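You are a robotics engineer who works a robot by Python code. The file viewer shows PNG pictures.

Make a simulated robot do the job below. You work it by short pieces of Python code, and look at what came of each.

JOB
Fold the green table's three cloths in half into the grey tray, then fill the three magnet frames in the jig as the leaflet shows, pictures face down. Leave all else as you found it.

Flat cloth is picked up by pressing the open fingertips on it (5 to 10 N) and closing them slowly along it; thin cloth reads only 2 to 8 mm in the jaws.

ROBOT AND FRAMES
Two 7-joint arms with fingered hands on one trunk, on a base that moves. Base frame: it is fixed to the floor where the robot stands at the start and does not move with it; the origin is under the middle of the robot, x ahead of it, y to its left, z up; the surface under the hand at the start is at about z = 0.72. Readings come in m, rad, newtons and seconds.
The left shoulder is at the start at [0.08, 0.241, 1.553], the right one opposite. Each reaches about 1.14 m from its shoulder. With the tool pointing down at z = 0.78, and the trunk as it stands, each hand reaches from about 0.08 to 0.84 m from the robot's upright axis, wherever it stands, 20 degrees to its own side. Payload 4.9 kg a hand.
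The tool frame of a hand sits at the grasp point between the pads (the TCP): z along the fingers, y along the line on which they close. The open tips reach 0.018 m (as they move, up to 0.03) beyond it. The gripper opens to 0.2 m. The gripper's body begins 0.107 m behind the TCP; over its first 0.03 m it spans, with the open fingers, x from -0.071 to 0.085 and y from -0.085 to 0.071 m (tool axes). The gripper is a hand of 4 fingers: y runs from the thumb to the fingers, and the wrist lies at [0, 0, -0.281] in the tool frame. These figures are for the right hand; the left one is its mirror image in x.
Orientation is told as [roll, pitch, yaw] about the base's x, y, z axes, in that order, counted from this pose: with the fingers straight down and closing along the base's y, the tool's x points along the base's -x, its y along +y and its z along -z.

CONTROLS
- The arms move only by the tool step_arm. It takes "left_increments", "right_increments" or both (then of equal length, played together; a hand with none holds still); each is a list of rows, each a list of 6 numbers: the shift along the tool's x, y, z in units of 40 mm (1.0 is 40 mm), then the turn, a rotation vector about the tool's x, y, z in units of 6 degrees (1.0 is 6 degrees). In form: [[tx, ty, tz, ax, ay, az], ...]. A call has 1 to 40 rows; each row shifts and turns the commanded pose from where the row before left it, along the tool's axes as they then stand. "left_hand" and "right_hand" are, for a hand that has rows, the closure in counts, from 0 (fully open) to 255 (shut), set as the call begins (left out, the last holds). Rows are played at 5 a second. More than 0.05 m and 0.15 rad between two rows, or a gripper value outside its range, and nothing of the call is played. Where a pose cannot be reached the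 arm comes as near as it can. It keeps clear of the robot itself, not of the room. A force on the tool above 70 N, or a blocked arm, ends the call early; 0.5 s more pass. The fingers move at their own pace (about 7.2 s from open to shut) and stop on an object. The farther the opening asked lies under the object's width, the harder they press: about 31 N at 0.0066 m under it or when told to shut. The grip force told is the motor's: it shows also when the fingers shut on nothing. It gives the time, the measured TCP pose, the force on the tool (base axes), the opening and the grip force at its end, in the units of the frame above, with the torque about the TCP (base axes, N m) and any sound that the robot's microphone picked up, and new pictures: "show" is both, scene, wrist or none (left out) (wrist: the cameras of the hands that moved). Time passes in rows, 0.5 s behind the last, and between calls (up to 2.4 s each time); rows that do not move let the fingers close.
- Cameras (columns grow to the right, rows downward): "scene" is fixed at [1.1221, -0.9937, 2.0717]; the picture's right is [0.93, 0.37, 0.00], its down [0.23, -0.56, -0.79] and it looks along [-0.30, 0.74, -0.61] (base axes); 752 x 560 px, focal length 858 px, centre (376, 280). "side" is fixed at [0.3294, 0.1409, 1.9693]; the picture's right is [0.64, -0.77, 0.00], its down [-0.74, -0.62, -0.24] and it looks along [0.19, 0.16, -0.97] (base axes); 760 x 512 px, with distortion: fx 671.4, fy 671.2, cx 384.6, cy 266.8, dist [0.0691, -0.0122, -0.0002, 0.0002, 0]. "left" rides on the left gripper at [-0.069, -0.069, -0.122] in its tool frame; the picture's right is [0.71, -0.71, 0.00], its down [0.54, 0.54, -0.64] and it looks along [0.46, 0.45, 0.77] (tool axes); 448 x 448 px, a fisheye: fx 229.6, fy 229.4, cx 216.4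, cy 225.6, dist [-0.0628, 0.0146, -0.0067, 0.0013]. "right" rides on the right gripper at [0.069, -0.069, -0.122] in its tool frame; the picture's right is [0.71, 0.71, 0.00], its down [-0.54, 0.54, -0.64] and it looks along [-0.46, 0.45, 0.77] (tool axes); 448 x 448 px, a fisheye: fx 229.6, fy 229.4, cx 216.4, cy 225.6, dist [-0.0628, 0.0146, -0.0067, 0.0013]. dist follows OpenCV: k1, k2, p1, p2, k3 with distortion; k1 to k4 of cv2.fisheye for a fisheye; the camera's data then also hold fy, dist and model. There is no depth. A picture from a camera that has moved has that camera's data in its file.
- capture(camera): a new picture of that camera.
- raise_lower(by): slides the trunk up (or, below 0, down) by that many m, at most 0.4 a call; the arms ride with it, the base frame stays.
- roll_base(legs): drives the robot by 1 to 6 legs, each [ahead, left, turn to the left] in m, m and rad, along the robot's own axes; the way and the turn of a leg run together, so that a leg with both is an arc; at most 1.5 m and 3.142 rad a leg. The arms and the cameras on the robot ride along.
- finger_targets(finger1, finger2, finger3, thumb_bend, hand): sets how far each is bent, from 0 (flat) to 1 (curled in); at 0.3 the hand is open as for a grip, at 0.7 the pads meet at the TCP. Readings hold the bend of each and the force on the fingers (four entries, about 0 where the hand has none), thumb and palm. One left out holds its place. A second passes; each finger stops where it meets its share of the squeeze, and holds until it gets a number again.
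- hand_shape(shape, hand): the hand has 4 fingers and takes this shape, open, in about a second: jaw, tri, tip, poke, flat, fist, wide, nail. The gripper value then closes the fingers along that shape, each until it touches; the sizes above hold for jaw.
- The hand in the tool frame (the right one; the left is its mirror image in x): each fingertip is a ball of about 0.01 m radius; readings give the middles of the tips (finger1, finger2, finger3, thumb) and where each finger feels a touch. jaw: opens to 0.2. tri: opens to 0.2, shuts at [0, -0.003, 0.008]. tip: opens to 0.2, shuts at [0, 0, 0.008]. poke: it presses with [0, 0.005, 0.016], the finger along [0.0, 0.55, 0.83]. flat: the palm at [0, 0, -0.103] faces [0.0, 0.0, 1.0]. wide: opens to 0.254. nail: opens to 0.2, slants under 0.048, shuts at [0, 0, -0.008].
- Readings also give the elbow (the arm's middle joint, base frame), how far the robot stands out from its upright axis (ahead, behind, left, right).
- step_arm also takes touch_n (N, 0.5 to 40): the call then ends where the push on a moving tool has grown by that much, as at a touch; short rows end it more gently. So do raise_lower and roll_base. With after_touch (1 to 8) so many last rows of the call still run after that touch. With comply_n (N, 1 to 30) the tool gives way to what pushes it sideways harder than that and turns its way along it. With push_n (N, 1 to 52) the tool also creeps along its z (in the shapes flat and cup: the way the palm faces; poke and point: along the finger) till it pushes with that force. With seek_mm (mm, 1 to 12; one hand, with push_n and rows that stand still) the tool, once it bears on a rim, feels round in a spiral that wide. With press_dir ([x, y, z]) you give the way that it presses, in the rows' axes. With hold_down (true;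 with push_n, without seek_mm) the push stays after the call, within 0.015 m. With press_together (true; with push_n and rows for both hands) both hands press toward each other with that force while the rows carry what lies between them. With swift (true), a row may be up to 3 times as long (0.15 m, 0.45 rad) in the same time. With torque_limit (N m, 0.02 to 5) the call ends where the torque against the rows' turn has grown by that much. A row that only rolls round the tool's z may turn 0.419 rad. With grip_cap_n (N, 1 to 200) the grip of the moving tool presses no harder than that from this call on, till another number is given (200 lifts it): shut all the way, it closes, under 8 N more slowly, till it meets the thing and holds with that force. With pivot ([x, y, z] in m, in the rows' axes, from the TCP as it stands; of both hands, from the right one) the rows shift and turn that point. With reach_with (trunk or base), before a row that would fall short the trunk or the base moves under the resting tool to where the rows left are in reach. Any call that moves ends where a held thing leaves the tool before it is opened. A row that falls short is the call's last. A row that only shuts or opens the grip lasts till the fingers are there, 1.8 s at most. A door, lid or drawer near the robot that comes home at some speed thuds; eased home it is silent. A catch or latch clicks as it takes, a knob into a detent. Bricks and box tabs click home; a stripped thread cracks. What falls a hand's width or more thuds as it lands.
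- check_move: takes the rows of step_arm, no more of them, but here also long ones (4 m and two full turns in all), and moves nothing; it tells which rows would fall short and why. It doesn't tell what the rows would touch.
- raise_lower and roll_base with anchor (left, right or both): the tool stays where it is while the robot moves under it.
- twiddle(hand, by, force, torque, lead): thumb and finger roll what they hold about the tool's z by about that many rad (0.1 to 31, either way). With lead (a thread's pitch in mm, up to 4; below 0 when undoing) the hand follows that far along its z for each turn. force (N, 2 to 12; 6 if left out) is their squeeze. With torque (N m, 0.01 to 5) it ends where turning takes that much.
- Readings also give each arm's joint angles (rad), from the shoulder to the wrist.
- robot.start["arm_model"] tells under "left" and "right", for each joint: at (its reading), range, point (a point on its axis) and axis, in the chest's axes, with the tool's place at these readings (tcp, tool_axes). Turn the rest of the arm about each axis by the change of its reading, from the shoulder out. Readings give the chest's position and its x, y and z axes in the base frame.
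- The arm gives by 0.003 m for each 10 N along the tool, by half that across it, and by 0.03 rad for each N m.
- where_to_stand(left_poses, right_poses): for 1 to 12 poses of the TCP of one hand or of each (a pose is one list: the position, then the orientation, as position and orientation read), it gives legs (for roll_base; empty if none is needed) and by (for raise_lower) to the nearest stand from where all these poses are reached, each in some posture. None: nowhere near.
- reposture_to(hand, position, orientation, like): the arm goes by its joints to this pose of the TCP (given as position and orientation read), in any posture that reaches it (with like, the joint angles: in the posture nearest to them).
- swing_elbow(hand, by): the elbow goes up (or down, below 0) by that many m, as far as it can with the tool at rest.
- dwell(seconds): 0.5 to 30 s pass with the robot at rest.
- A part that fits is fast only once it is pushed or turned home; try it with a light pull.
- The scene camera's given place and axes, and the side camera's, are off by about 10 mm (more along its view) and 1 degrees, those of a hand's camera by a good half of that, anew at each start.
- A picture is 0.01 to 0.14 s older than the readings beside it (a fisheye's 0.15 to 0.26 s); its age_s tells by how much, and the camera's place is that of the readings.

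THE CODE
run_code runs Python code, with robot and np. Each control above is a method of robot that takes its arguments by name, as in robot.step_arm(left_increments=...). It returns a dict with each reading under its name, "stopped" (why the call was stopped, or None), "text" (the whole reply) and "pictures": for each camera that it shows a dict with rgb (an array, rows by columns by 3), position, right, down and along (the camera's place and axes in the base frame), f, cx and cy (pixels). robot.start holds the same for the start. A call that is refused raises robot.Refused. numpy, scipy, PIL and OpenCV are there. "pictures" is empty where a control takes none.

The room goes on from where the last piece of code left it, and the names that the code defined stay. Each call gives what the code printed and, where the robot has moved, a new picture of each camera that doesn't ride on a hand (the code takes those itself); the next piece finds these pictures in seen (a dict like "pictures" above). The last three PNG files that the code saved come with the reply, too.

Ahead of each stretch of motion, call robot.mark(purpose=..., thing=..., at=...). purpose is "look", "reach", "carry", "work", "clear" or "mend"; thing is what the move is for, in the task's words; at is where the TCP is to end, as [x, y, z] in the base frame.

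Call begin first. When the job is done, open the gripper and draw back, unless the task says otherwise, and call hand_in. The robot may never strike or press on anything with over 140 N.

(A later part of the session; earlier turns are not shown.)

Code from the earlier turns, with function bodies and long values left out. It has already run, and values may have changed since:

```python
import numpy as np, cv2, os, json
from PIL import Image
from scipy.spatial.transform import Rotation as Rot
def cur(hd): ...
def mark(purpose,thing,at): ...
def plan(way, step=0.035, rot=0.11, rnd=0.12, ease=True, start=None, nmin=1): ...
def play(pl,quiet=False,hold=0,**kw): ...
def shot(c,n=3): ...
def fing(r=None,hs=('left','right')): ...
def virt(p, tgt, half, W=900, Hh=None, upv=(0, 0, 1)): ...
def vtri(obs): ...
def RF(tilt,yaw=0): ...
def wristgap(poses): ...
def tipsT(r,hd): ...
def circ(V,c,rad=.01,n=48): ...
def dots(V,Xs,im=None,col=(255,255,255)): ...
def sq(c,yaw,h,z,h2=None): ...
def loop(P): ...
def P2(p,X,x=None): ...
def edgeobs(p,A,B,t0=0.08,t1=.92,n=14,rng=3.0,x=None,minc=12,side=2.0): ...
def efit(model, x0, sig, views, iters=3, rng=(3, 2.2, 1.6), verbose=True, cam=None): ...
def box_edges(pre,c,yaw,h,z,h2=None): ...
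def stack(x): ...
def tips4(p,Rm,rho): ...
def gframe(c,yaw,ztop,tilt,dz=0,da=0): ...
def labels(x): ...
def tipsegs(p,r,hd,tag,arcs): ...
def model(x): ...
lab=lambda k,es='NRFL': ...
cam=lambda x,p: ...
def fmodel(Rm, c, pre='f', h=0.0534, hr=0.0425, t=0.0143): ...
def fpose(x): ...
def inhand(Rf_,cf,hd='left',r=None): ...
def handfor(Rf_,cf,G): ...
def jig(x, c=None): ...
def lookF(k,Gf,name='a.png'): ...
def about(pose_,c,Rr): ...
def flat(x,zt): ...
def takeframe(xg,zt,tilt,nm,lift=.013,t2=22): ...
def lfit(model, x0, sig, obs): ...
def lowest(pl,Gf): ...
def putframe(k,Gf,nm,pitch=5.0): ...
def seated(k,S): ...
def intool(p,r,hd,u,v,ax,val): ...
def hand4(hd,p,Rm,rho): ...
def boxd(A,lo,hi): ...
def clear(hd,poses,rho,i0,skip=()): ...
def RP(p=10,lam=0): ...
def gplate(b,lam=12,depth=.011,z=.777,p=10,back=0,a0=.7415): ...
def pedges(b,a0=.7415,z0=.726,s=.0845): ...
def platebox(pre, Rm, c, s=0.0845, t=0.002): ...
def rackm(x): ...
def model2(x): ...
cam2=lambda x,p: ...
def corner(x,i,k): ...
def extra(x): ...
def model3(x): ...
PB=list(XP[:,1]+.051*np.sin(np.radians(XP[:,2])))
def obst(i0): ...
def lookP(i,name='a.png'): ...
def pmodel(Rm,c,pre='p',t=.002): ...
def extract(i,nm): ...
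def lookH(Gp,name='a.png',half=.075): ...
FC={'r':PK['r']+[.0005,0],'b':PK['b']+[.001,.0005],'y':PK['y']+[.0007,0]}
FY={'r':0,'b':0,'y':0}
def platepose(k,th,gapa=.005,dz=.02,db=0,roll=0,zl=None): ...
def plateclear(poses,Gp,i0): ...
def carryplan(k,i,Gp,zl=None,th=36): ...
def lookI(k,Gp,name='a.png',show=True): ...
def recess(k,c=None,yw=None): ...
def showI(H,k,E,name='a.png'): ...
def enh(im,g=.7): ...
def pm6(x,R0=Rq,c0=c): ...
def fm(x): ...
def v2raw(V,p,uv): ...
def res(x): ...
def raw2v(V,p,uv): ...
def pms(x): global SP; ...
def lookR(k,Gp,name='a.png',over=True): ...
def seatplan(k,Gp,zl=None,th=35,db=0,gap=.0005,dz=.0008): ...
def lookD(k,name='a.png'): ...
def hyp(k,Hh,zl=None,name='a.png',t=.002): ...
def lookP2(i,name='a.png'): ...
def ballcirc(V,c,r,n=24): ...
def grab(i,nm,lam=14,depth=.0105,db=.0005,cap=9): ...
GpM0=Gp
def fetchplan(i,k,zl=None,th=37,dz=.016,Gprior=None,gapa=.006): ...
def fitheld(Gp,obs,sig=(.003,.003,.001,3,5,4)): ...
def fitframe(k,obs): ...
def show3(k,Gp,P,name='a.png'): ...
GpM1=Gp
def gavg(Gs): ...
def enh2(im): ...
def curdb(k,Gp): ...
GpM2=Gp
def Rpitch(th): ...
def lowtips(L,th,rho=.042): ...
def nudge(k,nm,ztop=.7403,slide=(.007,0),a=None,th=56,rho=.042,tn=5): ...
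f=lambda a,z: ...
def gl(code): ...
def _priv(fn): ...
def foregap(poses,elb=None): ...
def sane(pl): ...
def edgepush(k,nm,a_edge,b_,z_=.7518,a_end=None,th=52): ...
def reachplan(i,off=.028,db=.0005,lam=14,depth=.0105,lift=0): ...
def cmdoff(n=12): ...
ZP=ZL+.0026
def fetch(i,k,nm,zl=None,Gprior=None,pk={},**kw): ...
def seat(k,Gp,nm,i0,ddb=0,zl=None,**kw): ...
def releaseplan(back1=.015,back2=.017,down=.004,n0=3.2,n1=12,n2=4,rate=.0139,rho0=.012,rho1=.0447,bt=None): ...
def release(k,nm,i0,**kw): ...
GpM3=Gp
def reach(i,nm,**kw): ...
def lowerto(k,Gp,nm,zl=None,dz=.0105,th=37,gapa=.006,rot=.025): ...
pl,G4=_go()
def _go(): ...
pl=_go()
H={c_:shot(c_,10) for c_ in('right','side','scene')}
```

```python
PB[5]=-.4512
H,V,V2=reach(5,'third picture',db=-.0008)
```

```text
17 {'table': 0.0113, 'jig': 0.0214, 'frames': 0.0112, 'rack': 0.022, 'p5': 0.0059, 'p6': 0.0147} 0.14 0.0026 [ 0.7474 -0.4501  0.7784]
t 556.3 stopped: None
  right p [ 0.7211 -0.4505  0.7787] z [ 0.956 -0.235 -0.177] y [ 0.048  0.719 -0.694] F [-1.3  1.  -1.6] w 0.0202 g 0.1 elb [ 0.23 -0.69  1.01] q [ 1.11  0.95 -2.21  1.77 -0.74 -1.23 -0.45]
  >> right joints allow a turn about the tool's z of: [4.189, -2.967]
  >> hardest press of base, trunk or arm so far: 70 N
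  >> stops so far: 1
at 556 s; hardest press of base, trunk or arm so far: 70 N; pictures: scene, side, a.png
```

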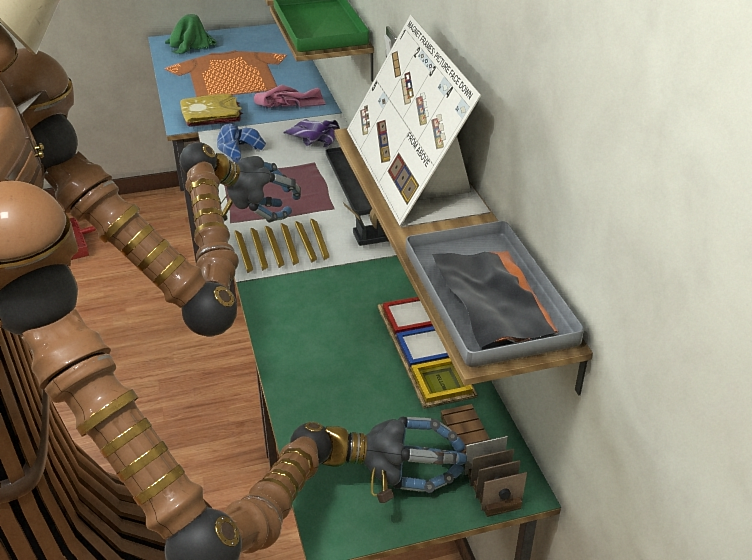

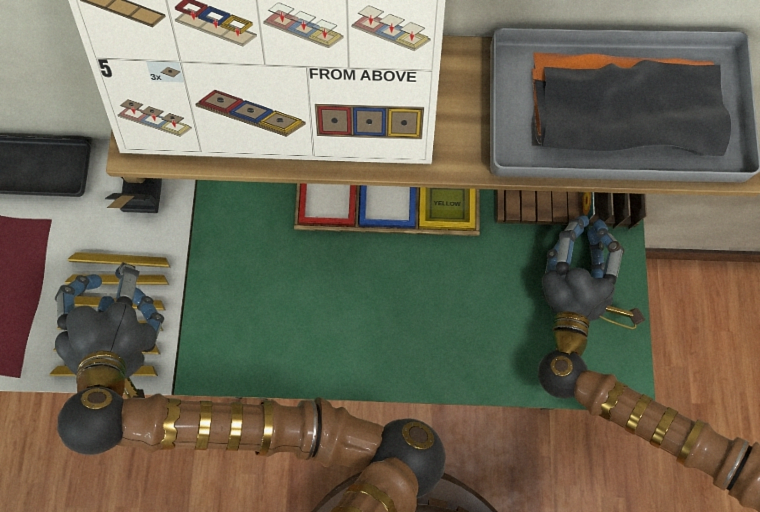

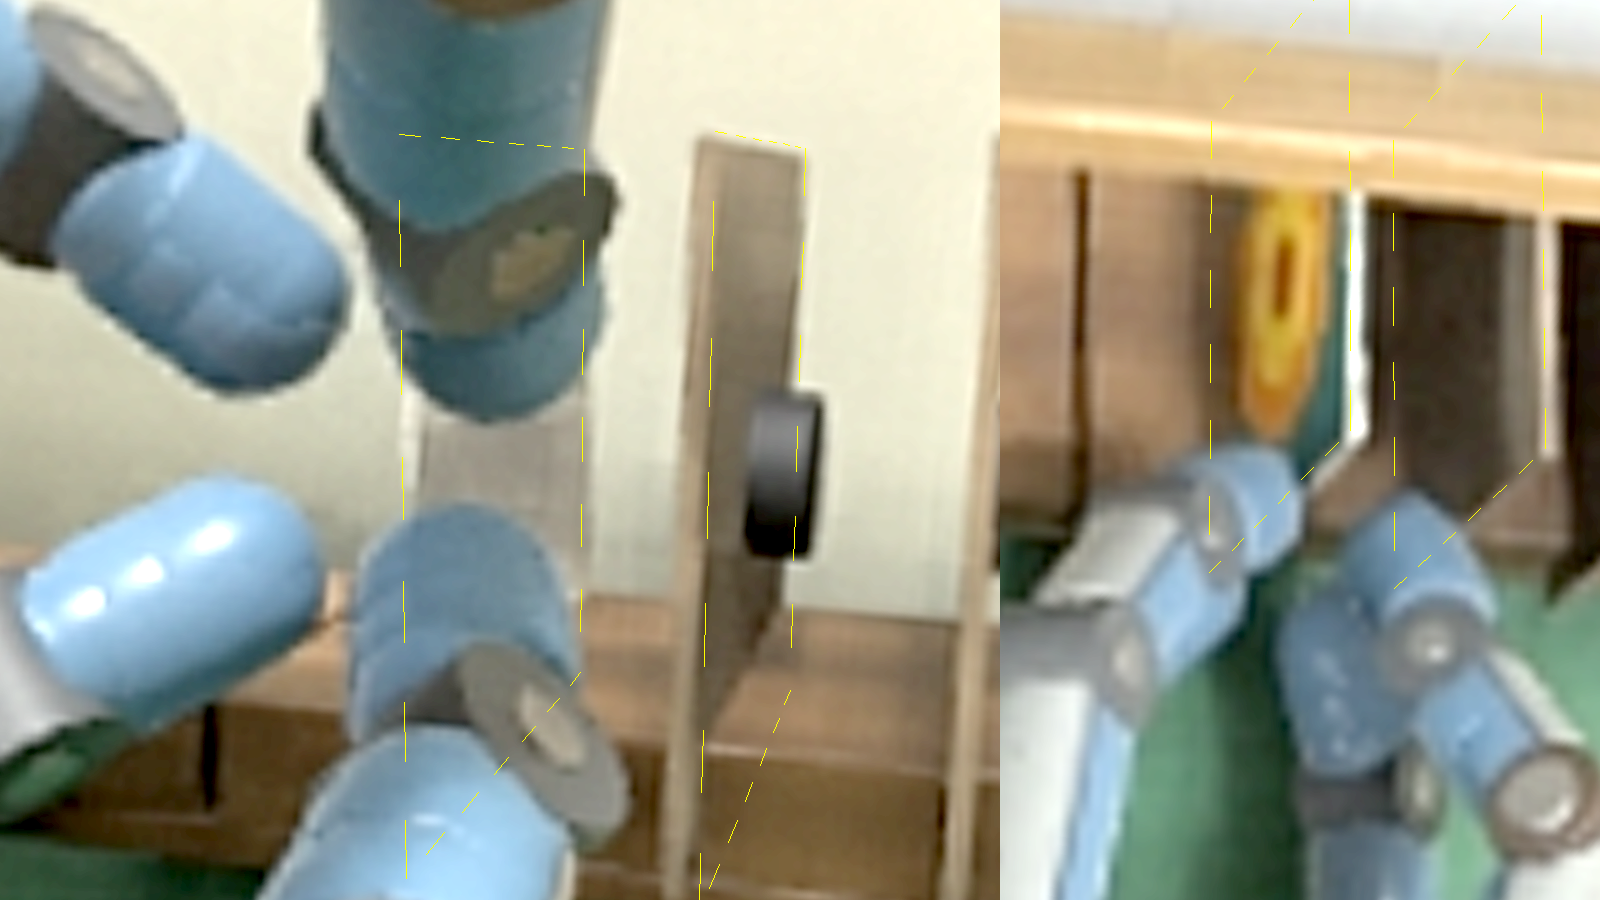

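```python
PB[5]=-.452; PB[6]=-.483; r=grab(5,'third picture',db=-.0008,cap=9); print(r['right_touch'])
```

```text
{'table': 0.0094, 'rack': 0.0105, 'p5': 0.0008, 'p6': 0.0022, 'p7': 0.0297}
t 557.9 stopped: None
  right p [ 0.7471 -0.4498  0.7783] z [ 0.956 -0.235 -0.177] y [ 0.048  0.719 -0.694] F [-1.5  0.9 -2.3] w 0.0202 g 0.0 elb [ 0.25 -0.68  1.01] q [ 1.06  0.95 -2.16  1.71 -0.72 -1.19 -0.45]
  >> right joints allow a turn about the tool's z of: [4.189, -3.142]
  >> hardest press of base, trunk or arm so far: 70 N
  >> stops so far: 1
t 559.7 stopped: None
  right p [ 0.7475 -0.4508  0.7788] z [ 0.956 -0.233 -0.176] y [ 0.048  0.718 -0.694] F [ 0.3 -2.2 -1. ] w 0.0052 g 8.6 elb [ 0.25 -0.68  1.01] q [ 1.06  0.95 -2.16  1.71 -0.72 -1.19 -0.45]
  >> right joints allow a turn about the tool's z of: [4.189, -3.142]
  >> hardest press of base, trunk or arm so far: 70 N
  >> stops so far: 1
   right ff [5.8, 9.4, 0.1, 0.0, 9.7, 0.0] tips [[0.0133, -0.0015, 0.007], [0.0016, 0.0101, 0.0084], [-0.012, -0.0002, 0.0078], [0.0001, -0.0116, 0.0072]]
[[ 0.7503 -0.4622  0.7693]
 [ 0.7556 -0.4465  0.7692]
 [ 0.7584 -0.4449  0.7859]
 [ 0.7538 -0.4609  0.7855]]
[[0.0091, 0.0041, 0.0045], [0.0017, 0.0049, 0.0095], None, [-0.0044, -0.0058, 0.0071]]
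at 560 s; hardest press of base, trunk or arm so far: 70 N; pictures: scene, side
```

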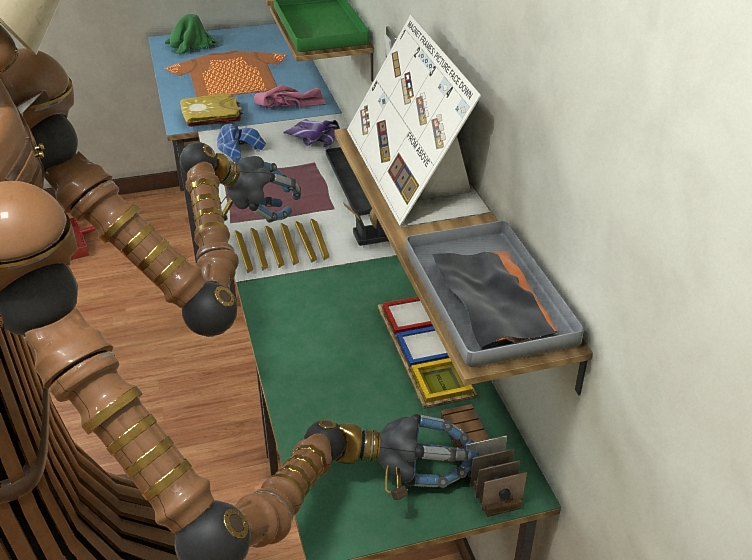

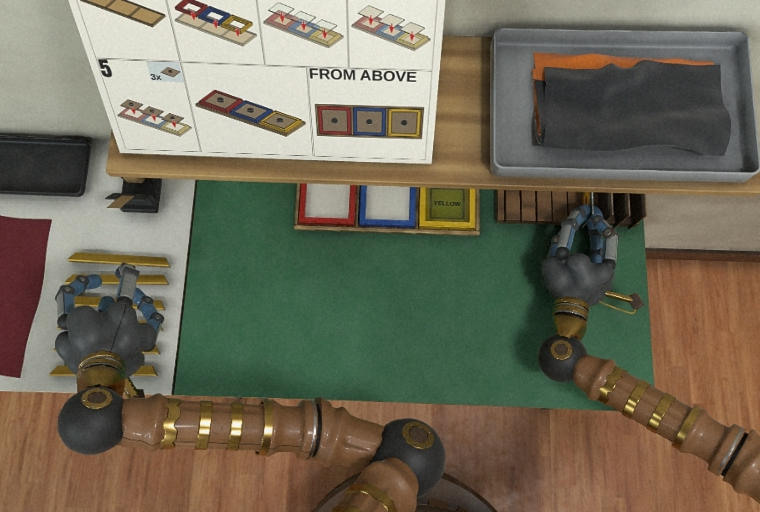

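```python
Gp=fetch(5,'y','third picture to the yellow frame, face down',Gprior=gavg([GpM0,GpM1,GpM2,GpM3]),dz=.0175)
P=shot('right',12); vs=show3('y',Gp,P)
V=virt(P,np.r_[FC['y']+[.022,0],.742],.062,1800,900,upv=(1,0,0)); Image.fromarray(enh(V['rgb'])).save('b.png')
```

```text
32 {'table': 0.0119, 'frames': 0.0284, 'rack': 0.0149, 'p6': 0.0064} {'rack': 0.0191} {'table': 0.0261, 'jig': 0.0161, 'frames': 0.0059} 0.157 0.002
t 567.0 stopped: None
  right p [ 0.7586 -0.1859  0.7966] z [ 0.813 -0.136 -0.566] y [-0.5   -0.661 -0.559] F [0.4 0.2 0.9] w 0.005 g 6.0 elb [ 0.48 -0.49  1.2 ] q [ 0.29  1.42 -2.19  1.7   0.3  -1.35 -1.83]
  >> right joints allow a turn about the tool's z of: [6.109, -1.571]
  >> hardest press of base, trunk or arm so far: 70 N
  >> stops so far: 1
   right ff [3.1, 0.1, 9.4, 0.0, 7.3, 0.1] tips [[0.0133, -0.0015, 0.007], [0.0007, 0.012, 0.0085], [-0.0113, 0.0018, 0.008], [0.0001, -0.0114, 0.0084]]
at 567 s; hardest press of base, trunk or arm so far: 70 N; pictures: scene, side, a.png, b.png
```

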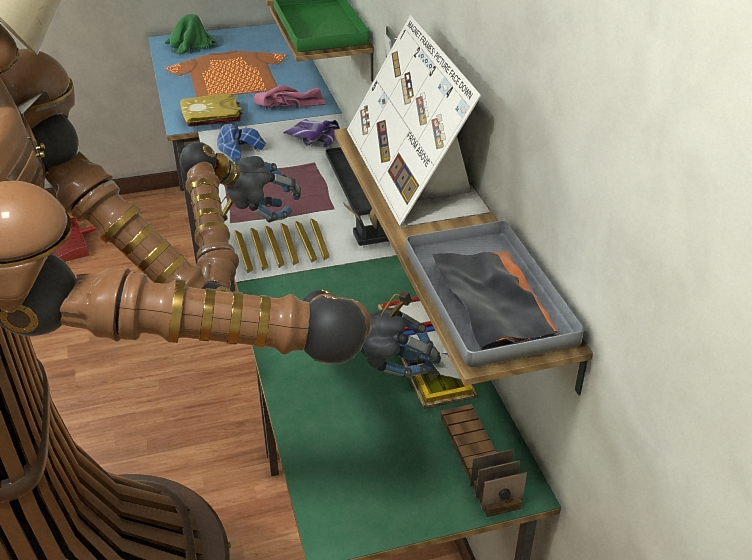

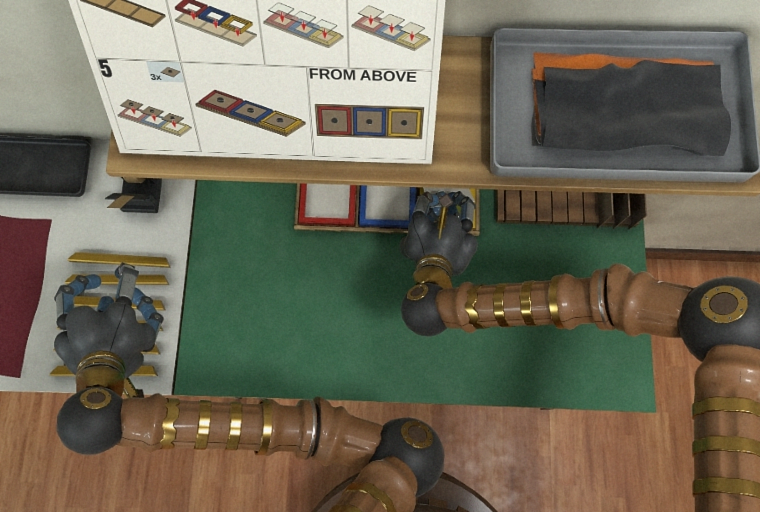

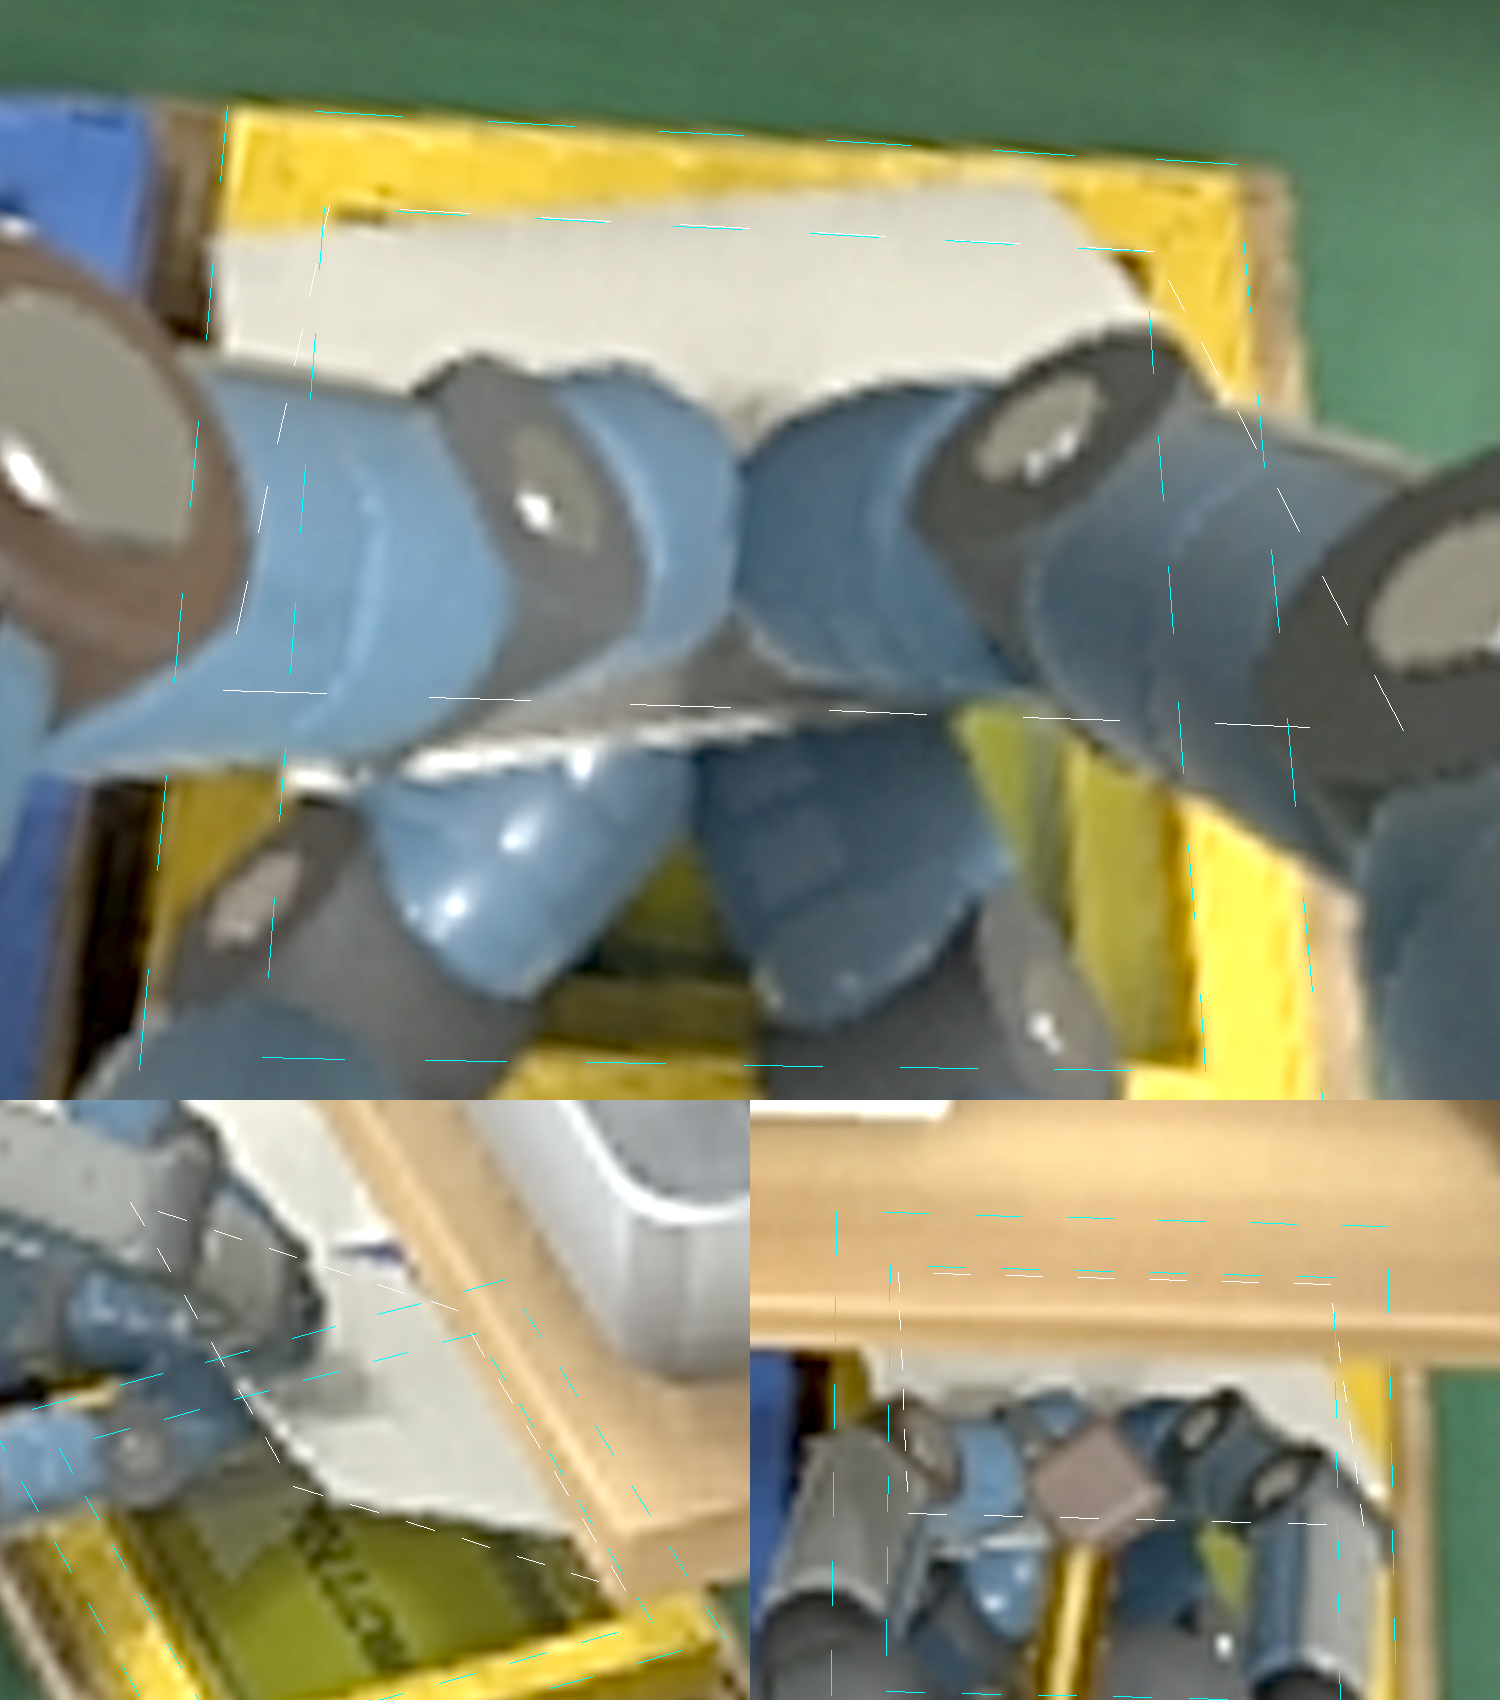

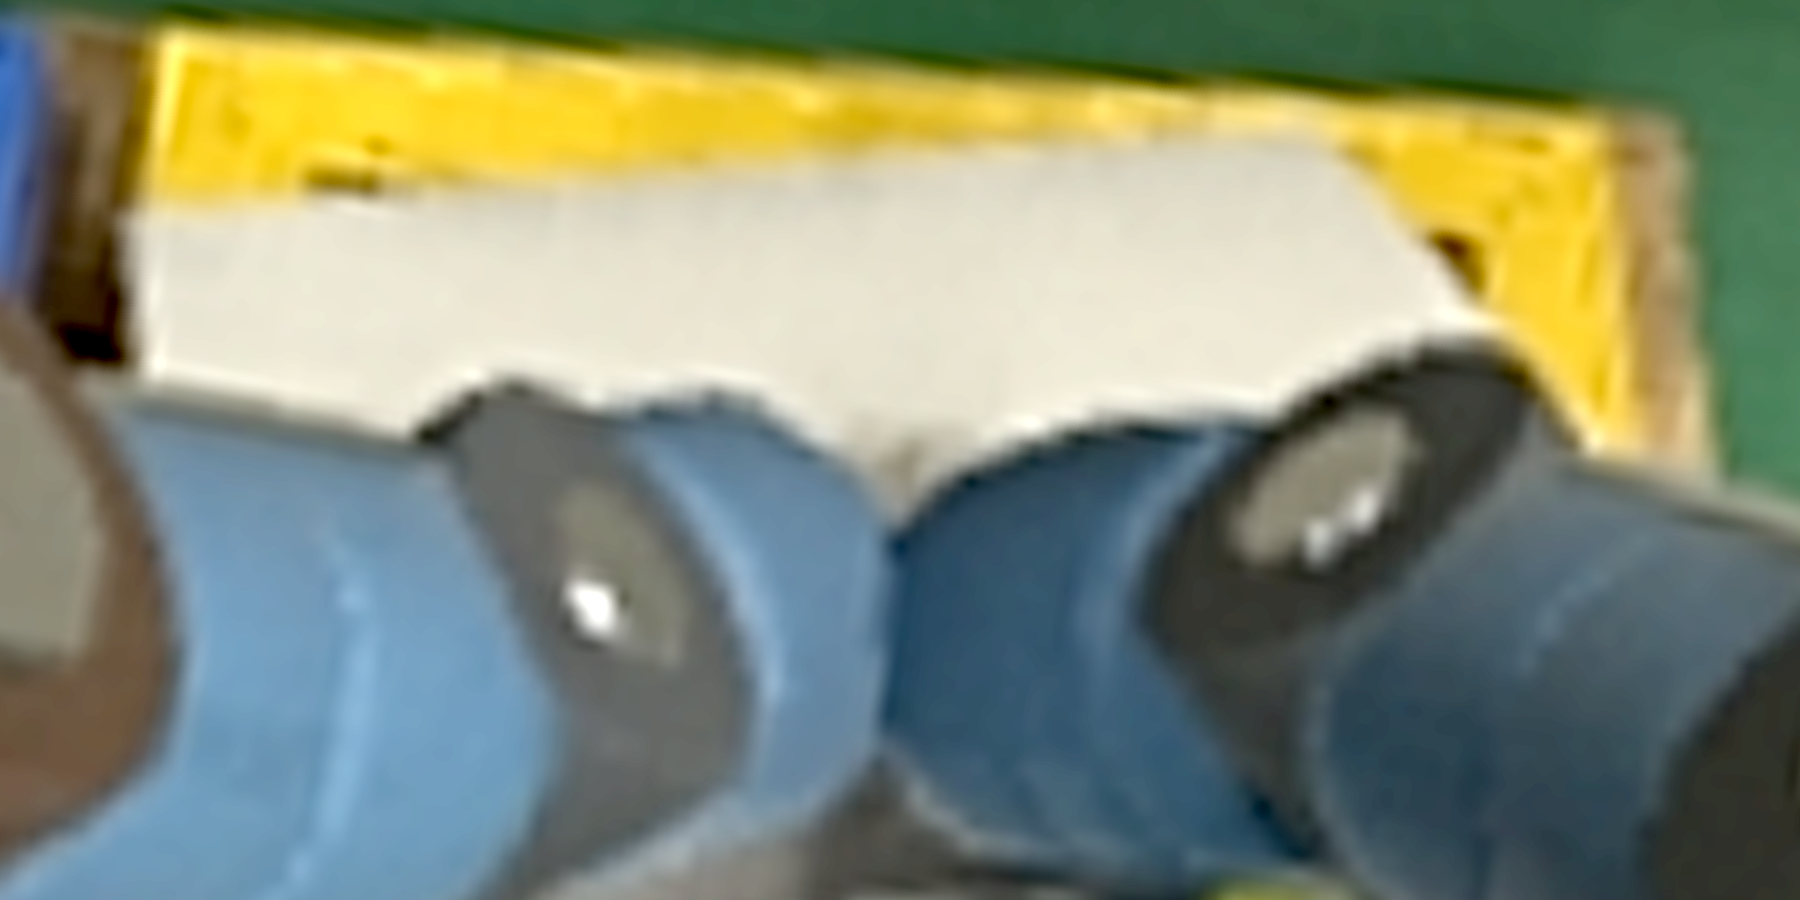

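```python
oP=[(V,'ptF',135,213),(V,'ptF',700,173),(V,'ptF',1320,133),(V,'ptL',128,240),(V,'ptL',146,370),(V,'ptR',1349,155),(V,'ptR',1488,310),(vs[0],'pmN',300,780),(vs[0],'pmN',680,735),(vs[0],'pmN',900,705),
 (vs[1],'pbR',340,401),(vs[1],'pbR',570,436),(vs[1],'pmN',264,321),(vs[1],'pmN',327,391),(vs[2],'ptR',578,262),(vs[2],'ptR',633,395),(vs[2],'pmN',190,448),(vs[2],'ptL',112,255),(vs[2],'ptL',125,300)]
G1=fitheld(Gp,oP,sig=(.004,.006,.0012,5,6,15))
G2=fitheld(Gp,oP[:10],sig=(.004,.006,.0012,5,6,15))
fb=fitframe('y',[(V,'ftF',200,25),(V,'ftF',1500,108),(V,'ftL',158,50),(V,'ftL',143,180),(V,'ftR',1612,140),(V,'ftR',1635,420),(V,'fsR',1483,270),(V,'fsF',340,173),(V,'fsF',1450,237),(V,'fsL',305,182),(vs[0],'fsR',1198,1040),(vs[0],'fsN',1160,1063),(vs[0],'fsN',600,1045)])
FC['y'],FY['y']=fb
def lowerto(k,Gp,nm,zl=None,dz=.0105,th=37,gapa=.006,rot=.025,db=0):
    hp=handfor(*platepose(k,th,gapa=gapa,dz=dz,zl=zl,db=db),Gp); print(hp[0]-cur('right')[0], np.degrees(Rot.from_matrix(hp[1]@cur('right')[1].T).as_rotvec()))
    pl=plan({'right':[hp]},step=.003,rot=rot); P_=pl['right'][1]; print(len(P_),sane(pl),clear('right',P_,.012,9),foregap(P_).min()); mark('carry',nm,hp[0]); return play(pl)
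Gp=gavg([G1,G2]); r=lowerto('y',Gp,'third picture into the yellow frame',dz=.0115,th=35,rot=.04,db=.0004); fing(hs=['right'])
P,V=lookR('y',Gp)
```

```text
res [-0.  0. -3.  4. -0.  2.  6. -2. -1. -4.  3.  0.  9.  5.  5.  1.  2.  5.  7.]
dx [-0.0008 -0.0018  0.0017 -3.3175 -0.9092  9.9802] far [[0.8305, -0.2242, 0.7472], [0.8161, -0.1426, 0.7517]] rpy [ 3.9 35.9 12.3]
res [ 0.  1. -2.  2. -0.  1.  1.  0.  1. -2.]
dx [-0.0016 -0.0022  0.0025 -3.1506 -0.5195 10.3496] far [[0.8302, -0.2241, 0.7477], [0.8155, -0.1426, 0.7528]] rpy [ 4.4 36.2 12.8]
res [ -5.  -5.  -1.  -1.  -3.  -8.  -0.  -7.  -5. -10.  -2.  -9. -14.]
frame y [ 0.7864 -0.1945] -0.25
[ 0.0001  0.0034 -0.0103] [ -3.2345  -1.4062 -10.3808]
7 0.0013 {'jig': 0.0253, 'frames': 0.0151} 0.125
t 568.6 stopped: None
  right p [ 0.7587 -0.1823  0.7862] z [ 0.787 -0.313 -0.532] y [-0.599 -0.596 -0.535] F [-1.2  1.8 -0.5] w 0.0052 g 5.7 elb [ 0.48 -0.43  1.17] q [ 0.18  1.36 -2.16  1.57  0.38 -1.52 -1.8 ]
  >> right joints allow a turn about the tool's z of: [5.934, -1.571]
  >> hardest press of base, trunk or arm so far: 70 N
  >> stops so far: 1
   right ff [3.0, 0.0, 9.4, 0.0, 7.3, 0.1] tips [[0.0133, -0.0015, 0.007], [0.0007, 0.012, 0.0085], [-0.0113, 0.0018, 0.008], [0.0001, -0.0114, 0.0084]]
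at 569 s; hardest press of base, trunk or arm so far: 70 N; pictures: scene, side, a.png
```

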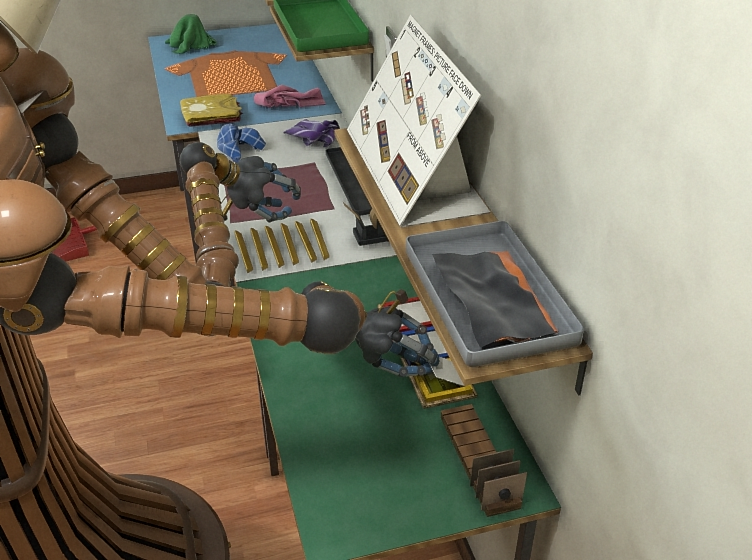

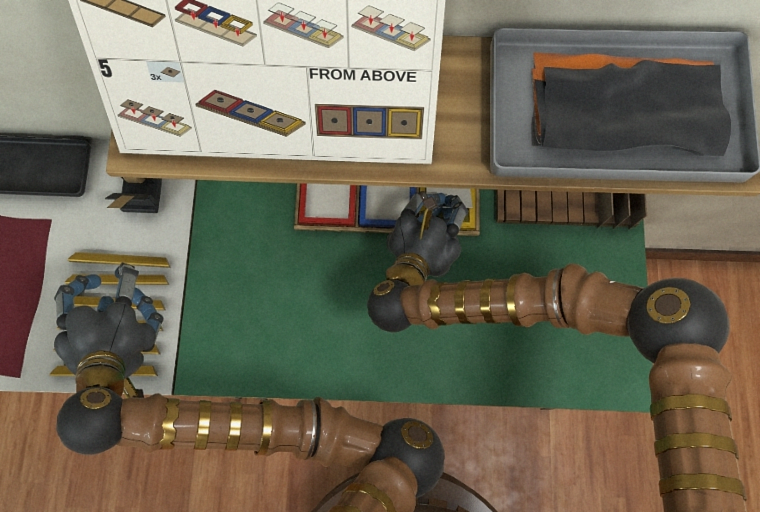

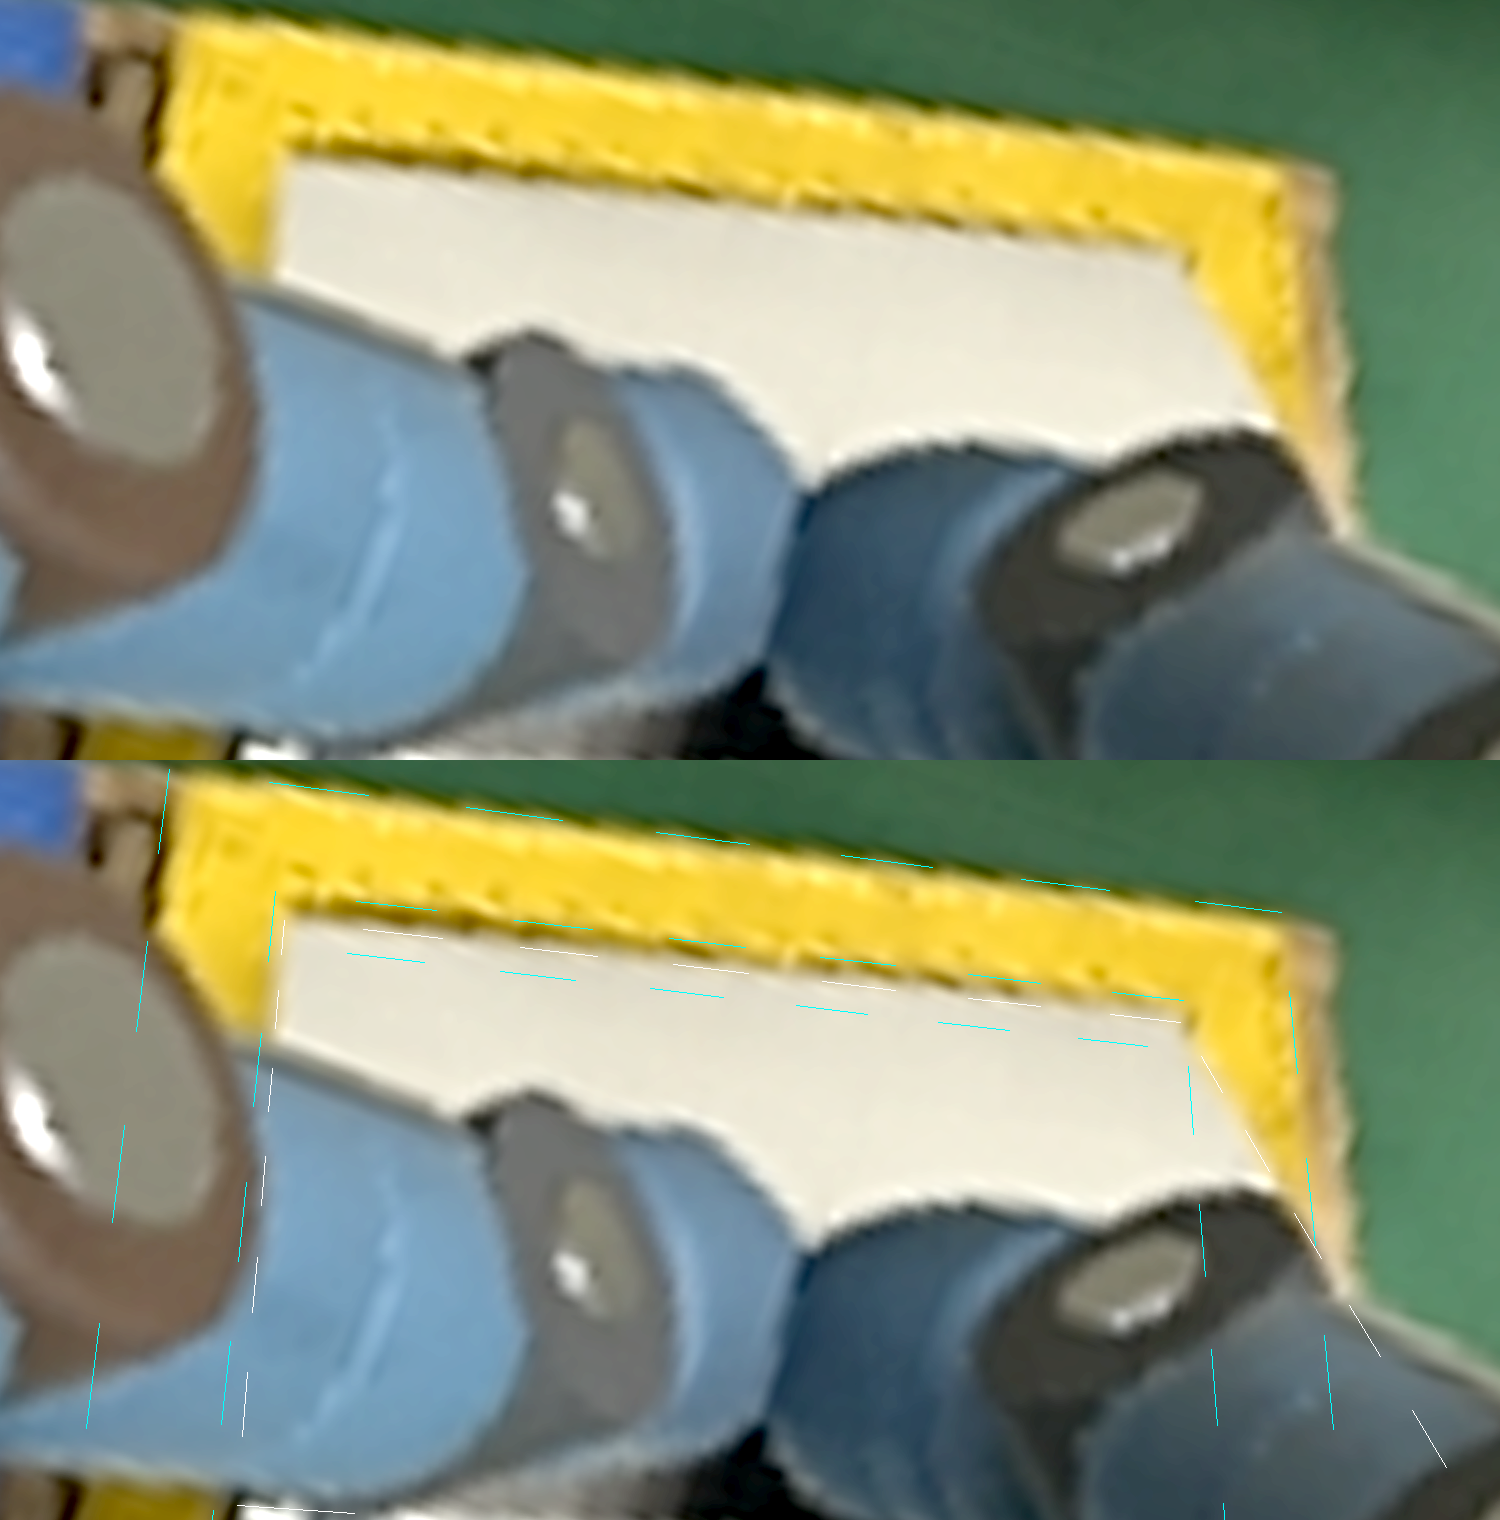

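```python
r=seat('y',Gp,'third picture into the yellow frame',6,zl=ZP+.0004,th=34,gap=.0015,ddb=-.0002)
P,V=lookR('y',Gp)
```

```text
db 0.0003 6 {'table': 0.0262, 'jig': 0.0162, 'frames': 0.006} 0.0015
t 570.3 stopped: None
  right p [ 0.7614 -0.1829  0.7778] z [ 0.791 -0.319 -0.522] y [-0.597 -0.587 -0.546] F [-3.1 -0.3  1.2] w 0.0052 g 9.2 elb [ 0.48 -0.43  1.16] q [ 0.17  1.34 -2.16  1.54  0.37 -1.51 -1.78]
  >> right joints allow a turn about the tool's z of: [5.934, -1.571]
  >> hardest press of base, trunk or arm so far: 70 N
  >> stops so far: 1
   right ff [4.1, 0.0, 11.2, 0.1, 8.6, 0.0] tips [[0.0133, -0.0015, 0.007], [0.0006, 0.0104, 0.0077], [-0.0109, 0.0007, 0.0066], [0.0001, -0.0114, 0.0084]]
at 570 s; hardest press of base, trunk or arm so far: 70 N; pictures: scene, side, a.png
```

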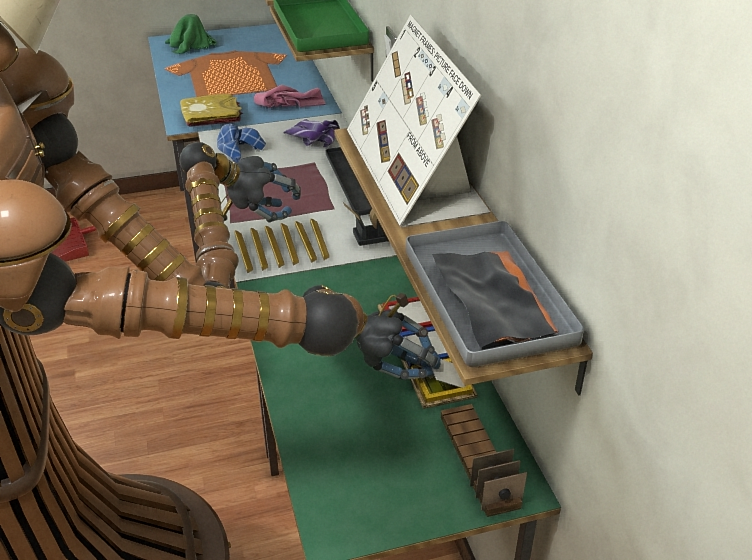

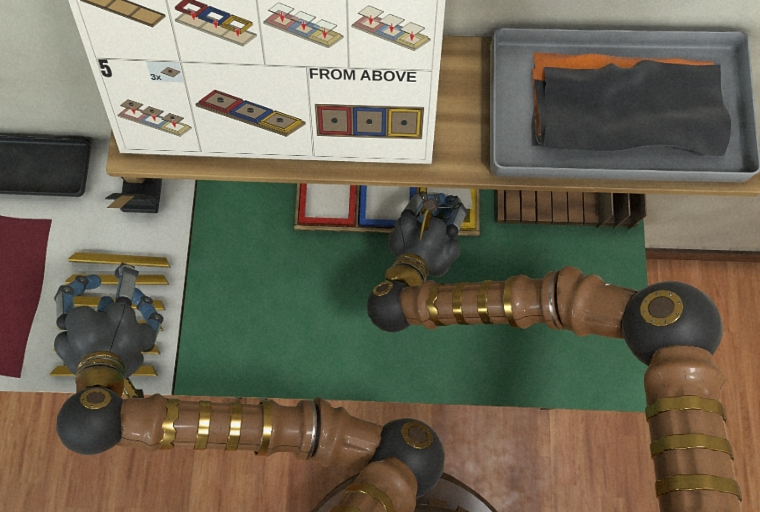

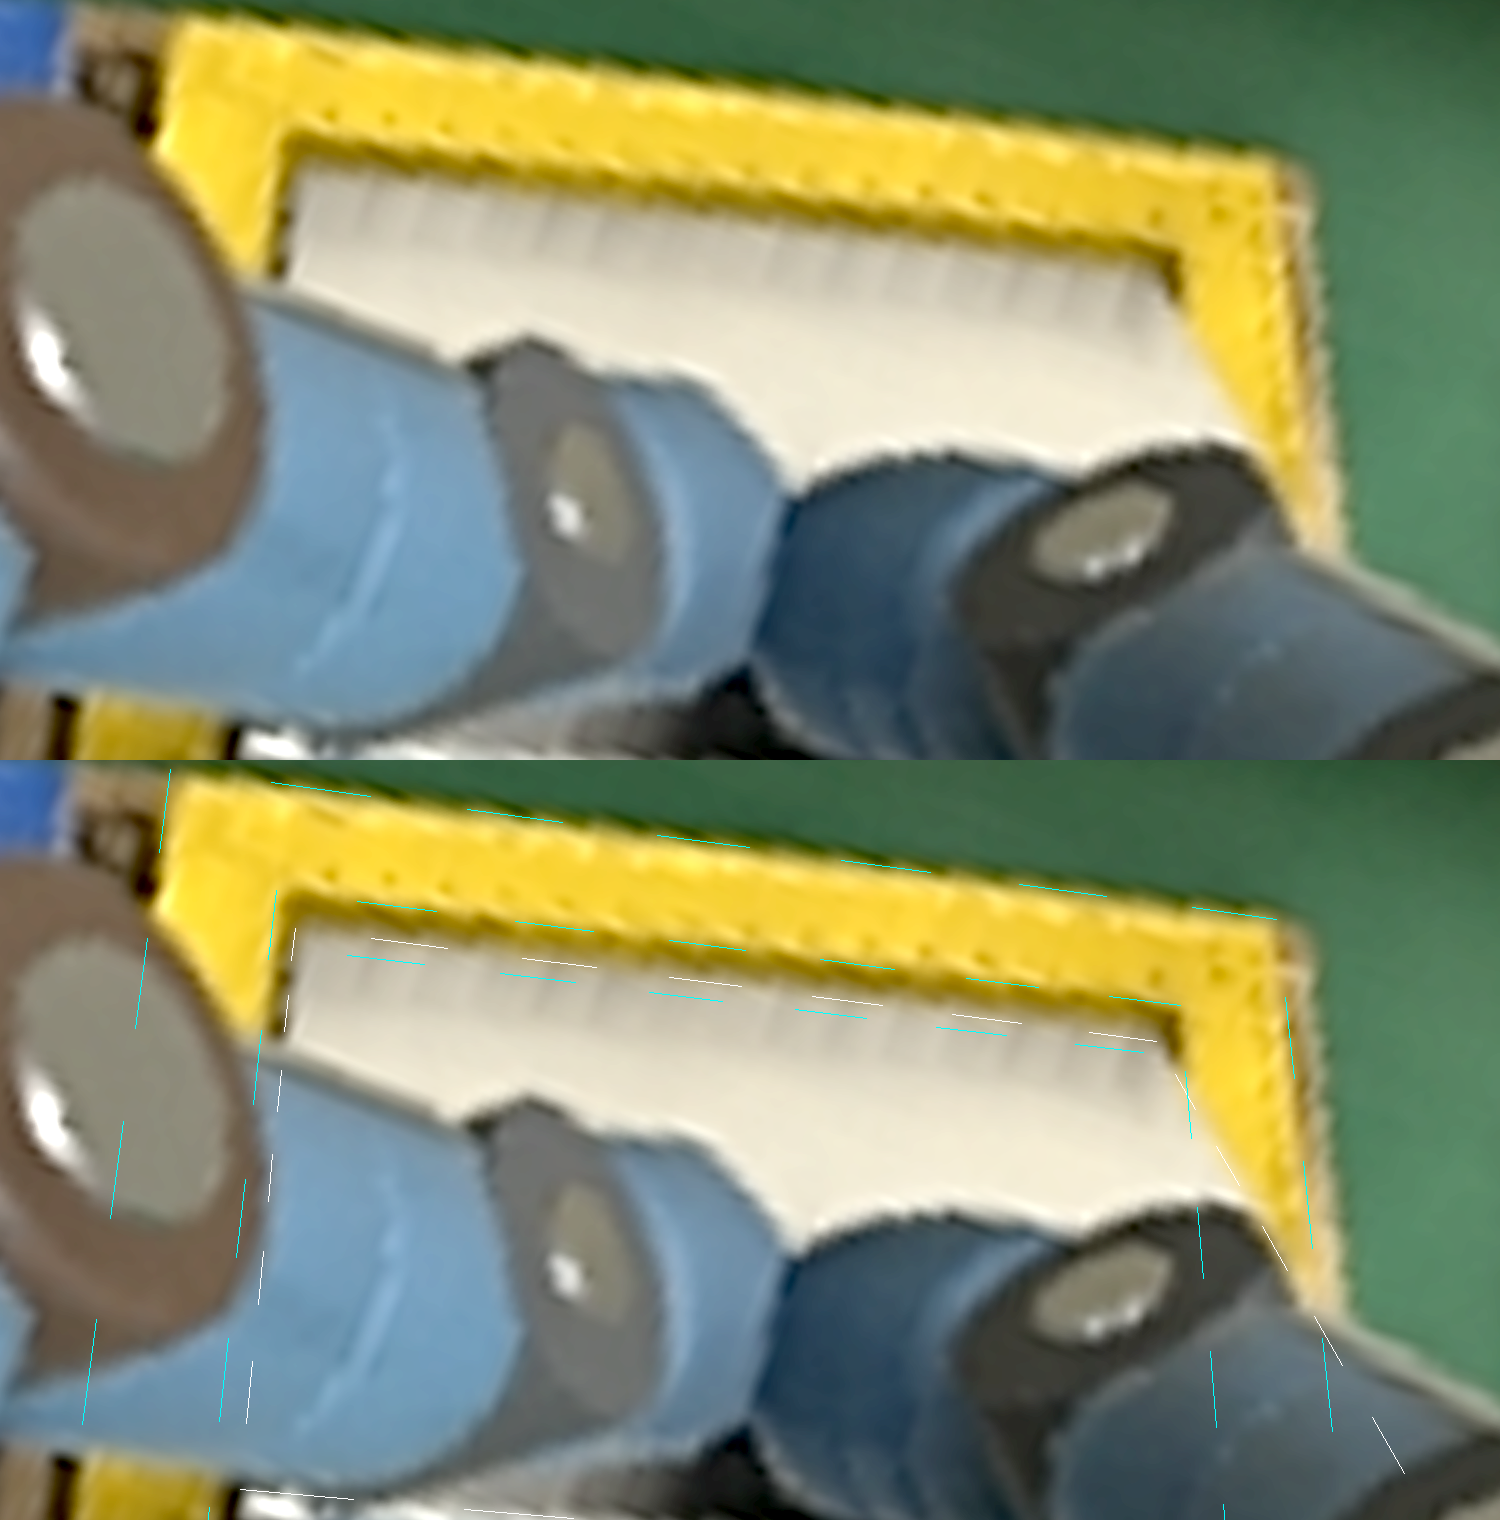

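```python
GpM5=Gp
r=release('y','third picture in the yellow frame',6,back1=.015,down=.002)
H={c_:shot(c_,10) for c_ in('right','side','scene')}; vs=hyp('y',H,zl=ZP+.0008)
```

```text
{'table': 0.0255, 'jig': 0.0155, 'frames': 0.0053} 0.002 [[0.7625, -0.1831, 0.7788], [0.7635, -0.1833, 0.7798], [0.7645, -0.1836, 0.7808], [0.7641, -0.1845, 0.7825], [0.7634, -0.1857, 0.7842]]
t 573.8 stopped: None
  right p [ 0.7425 -0.1928  0.7945] z [ 0.849  0.007 -0.529] y [-0.37  -0.708 -0.602] F [-0.6  2.1 -0.9] w 0.0695 g 0.1 elb [ 0.47 -0.52  1.2 ] q [ 0.36  1.44 -2.28  1.8   0.12 -1.26 -1.78]
  >> right joints allow a turn about the tool's z of: [6.283, -1.571]
  >> hardest press of base, trunk or arm so far: 70 N
  >> stops so far: 1
   right ff [0.0, 0.0, 0.1, 0.1, 0.0, 0.0] tips [[0.0435, -0.0001, 0.0083], [0.0005, 0.0442, 0.0077], [-0.0439, -0.0003, 0.0084], [0.0006, -0.0442, 0.0082]]
at 574 s; hardest press of base, trunk or arm so far: 70 N; pictures: scene, side, a.png
```

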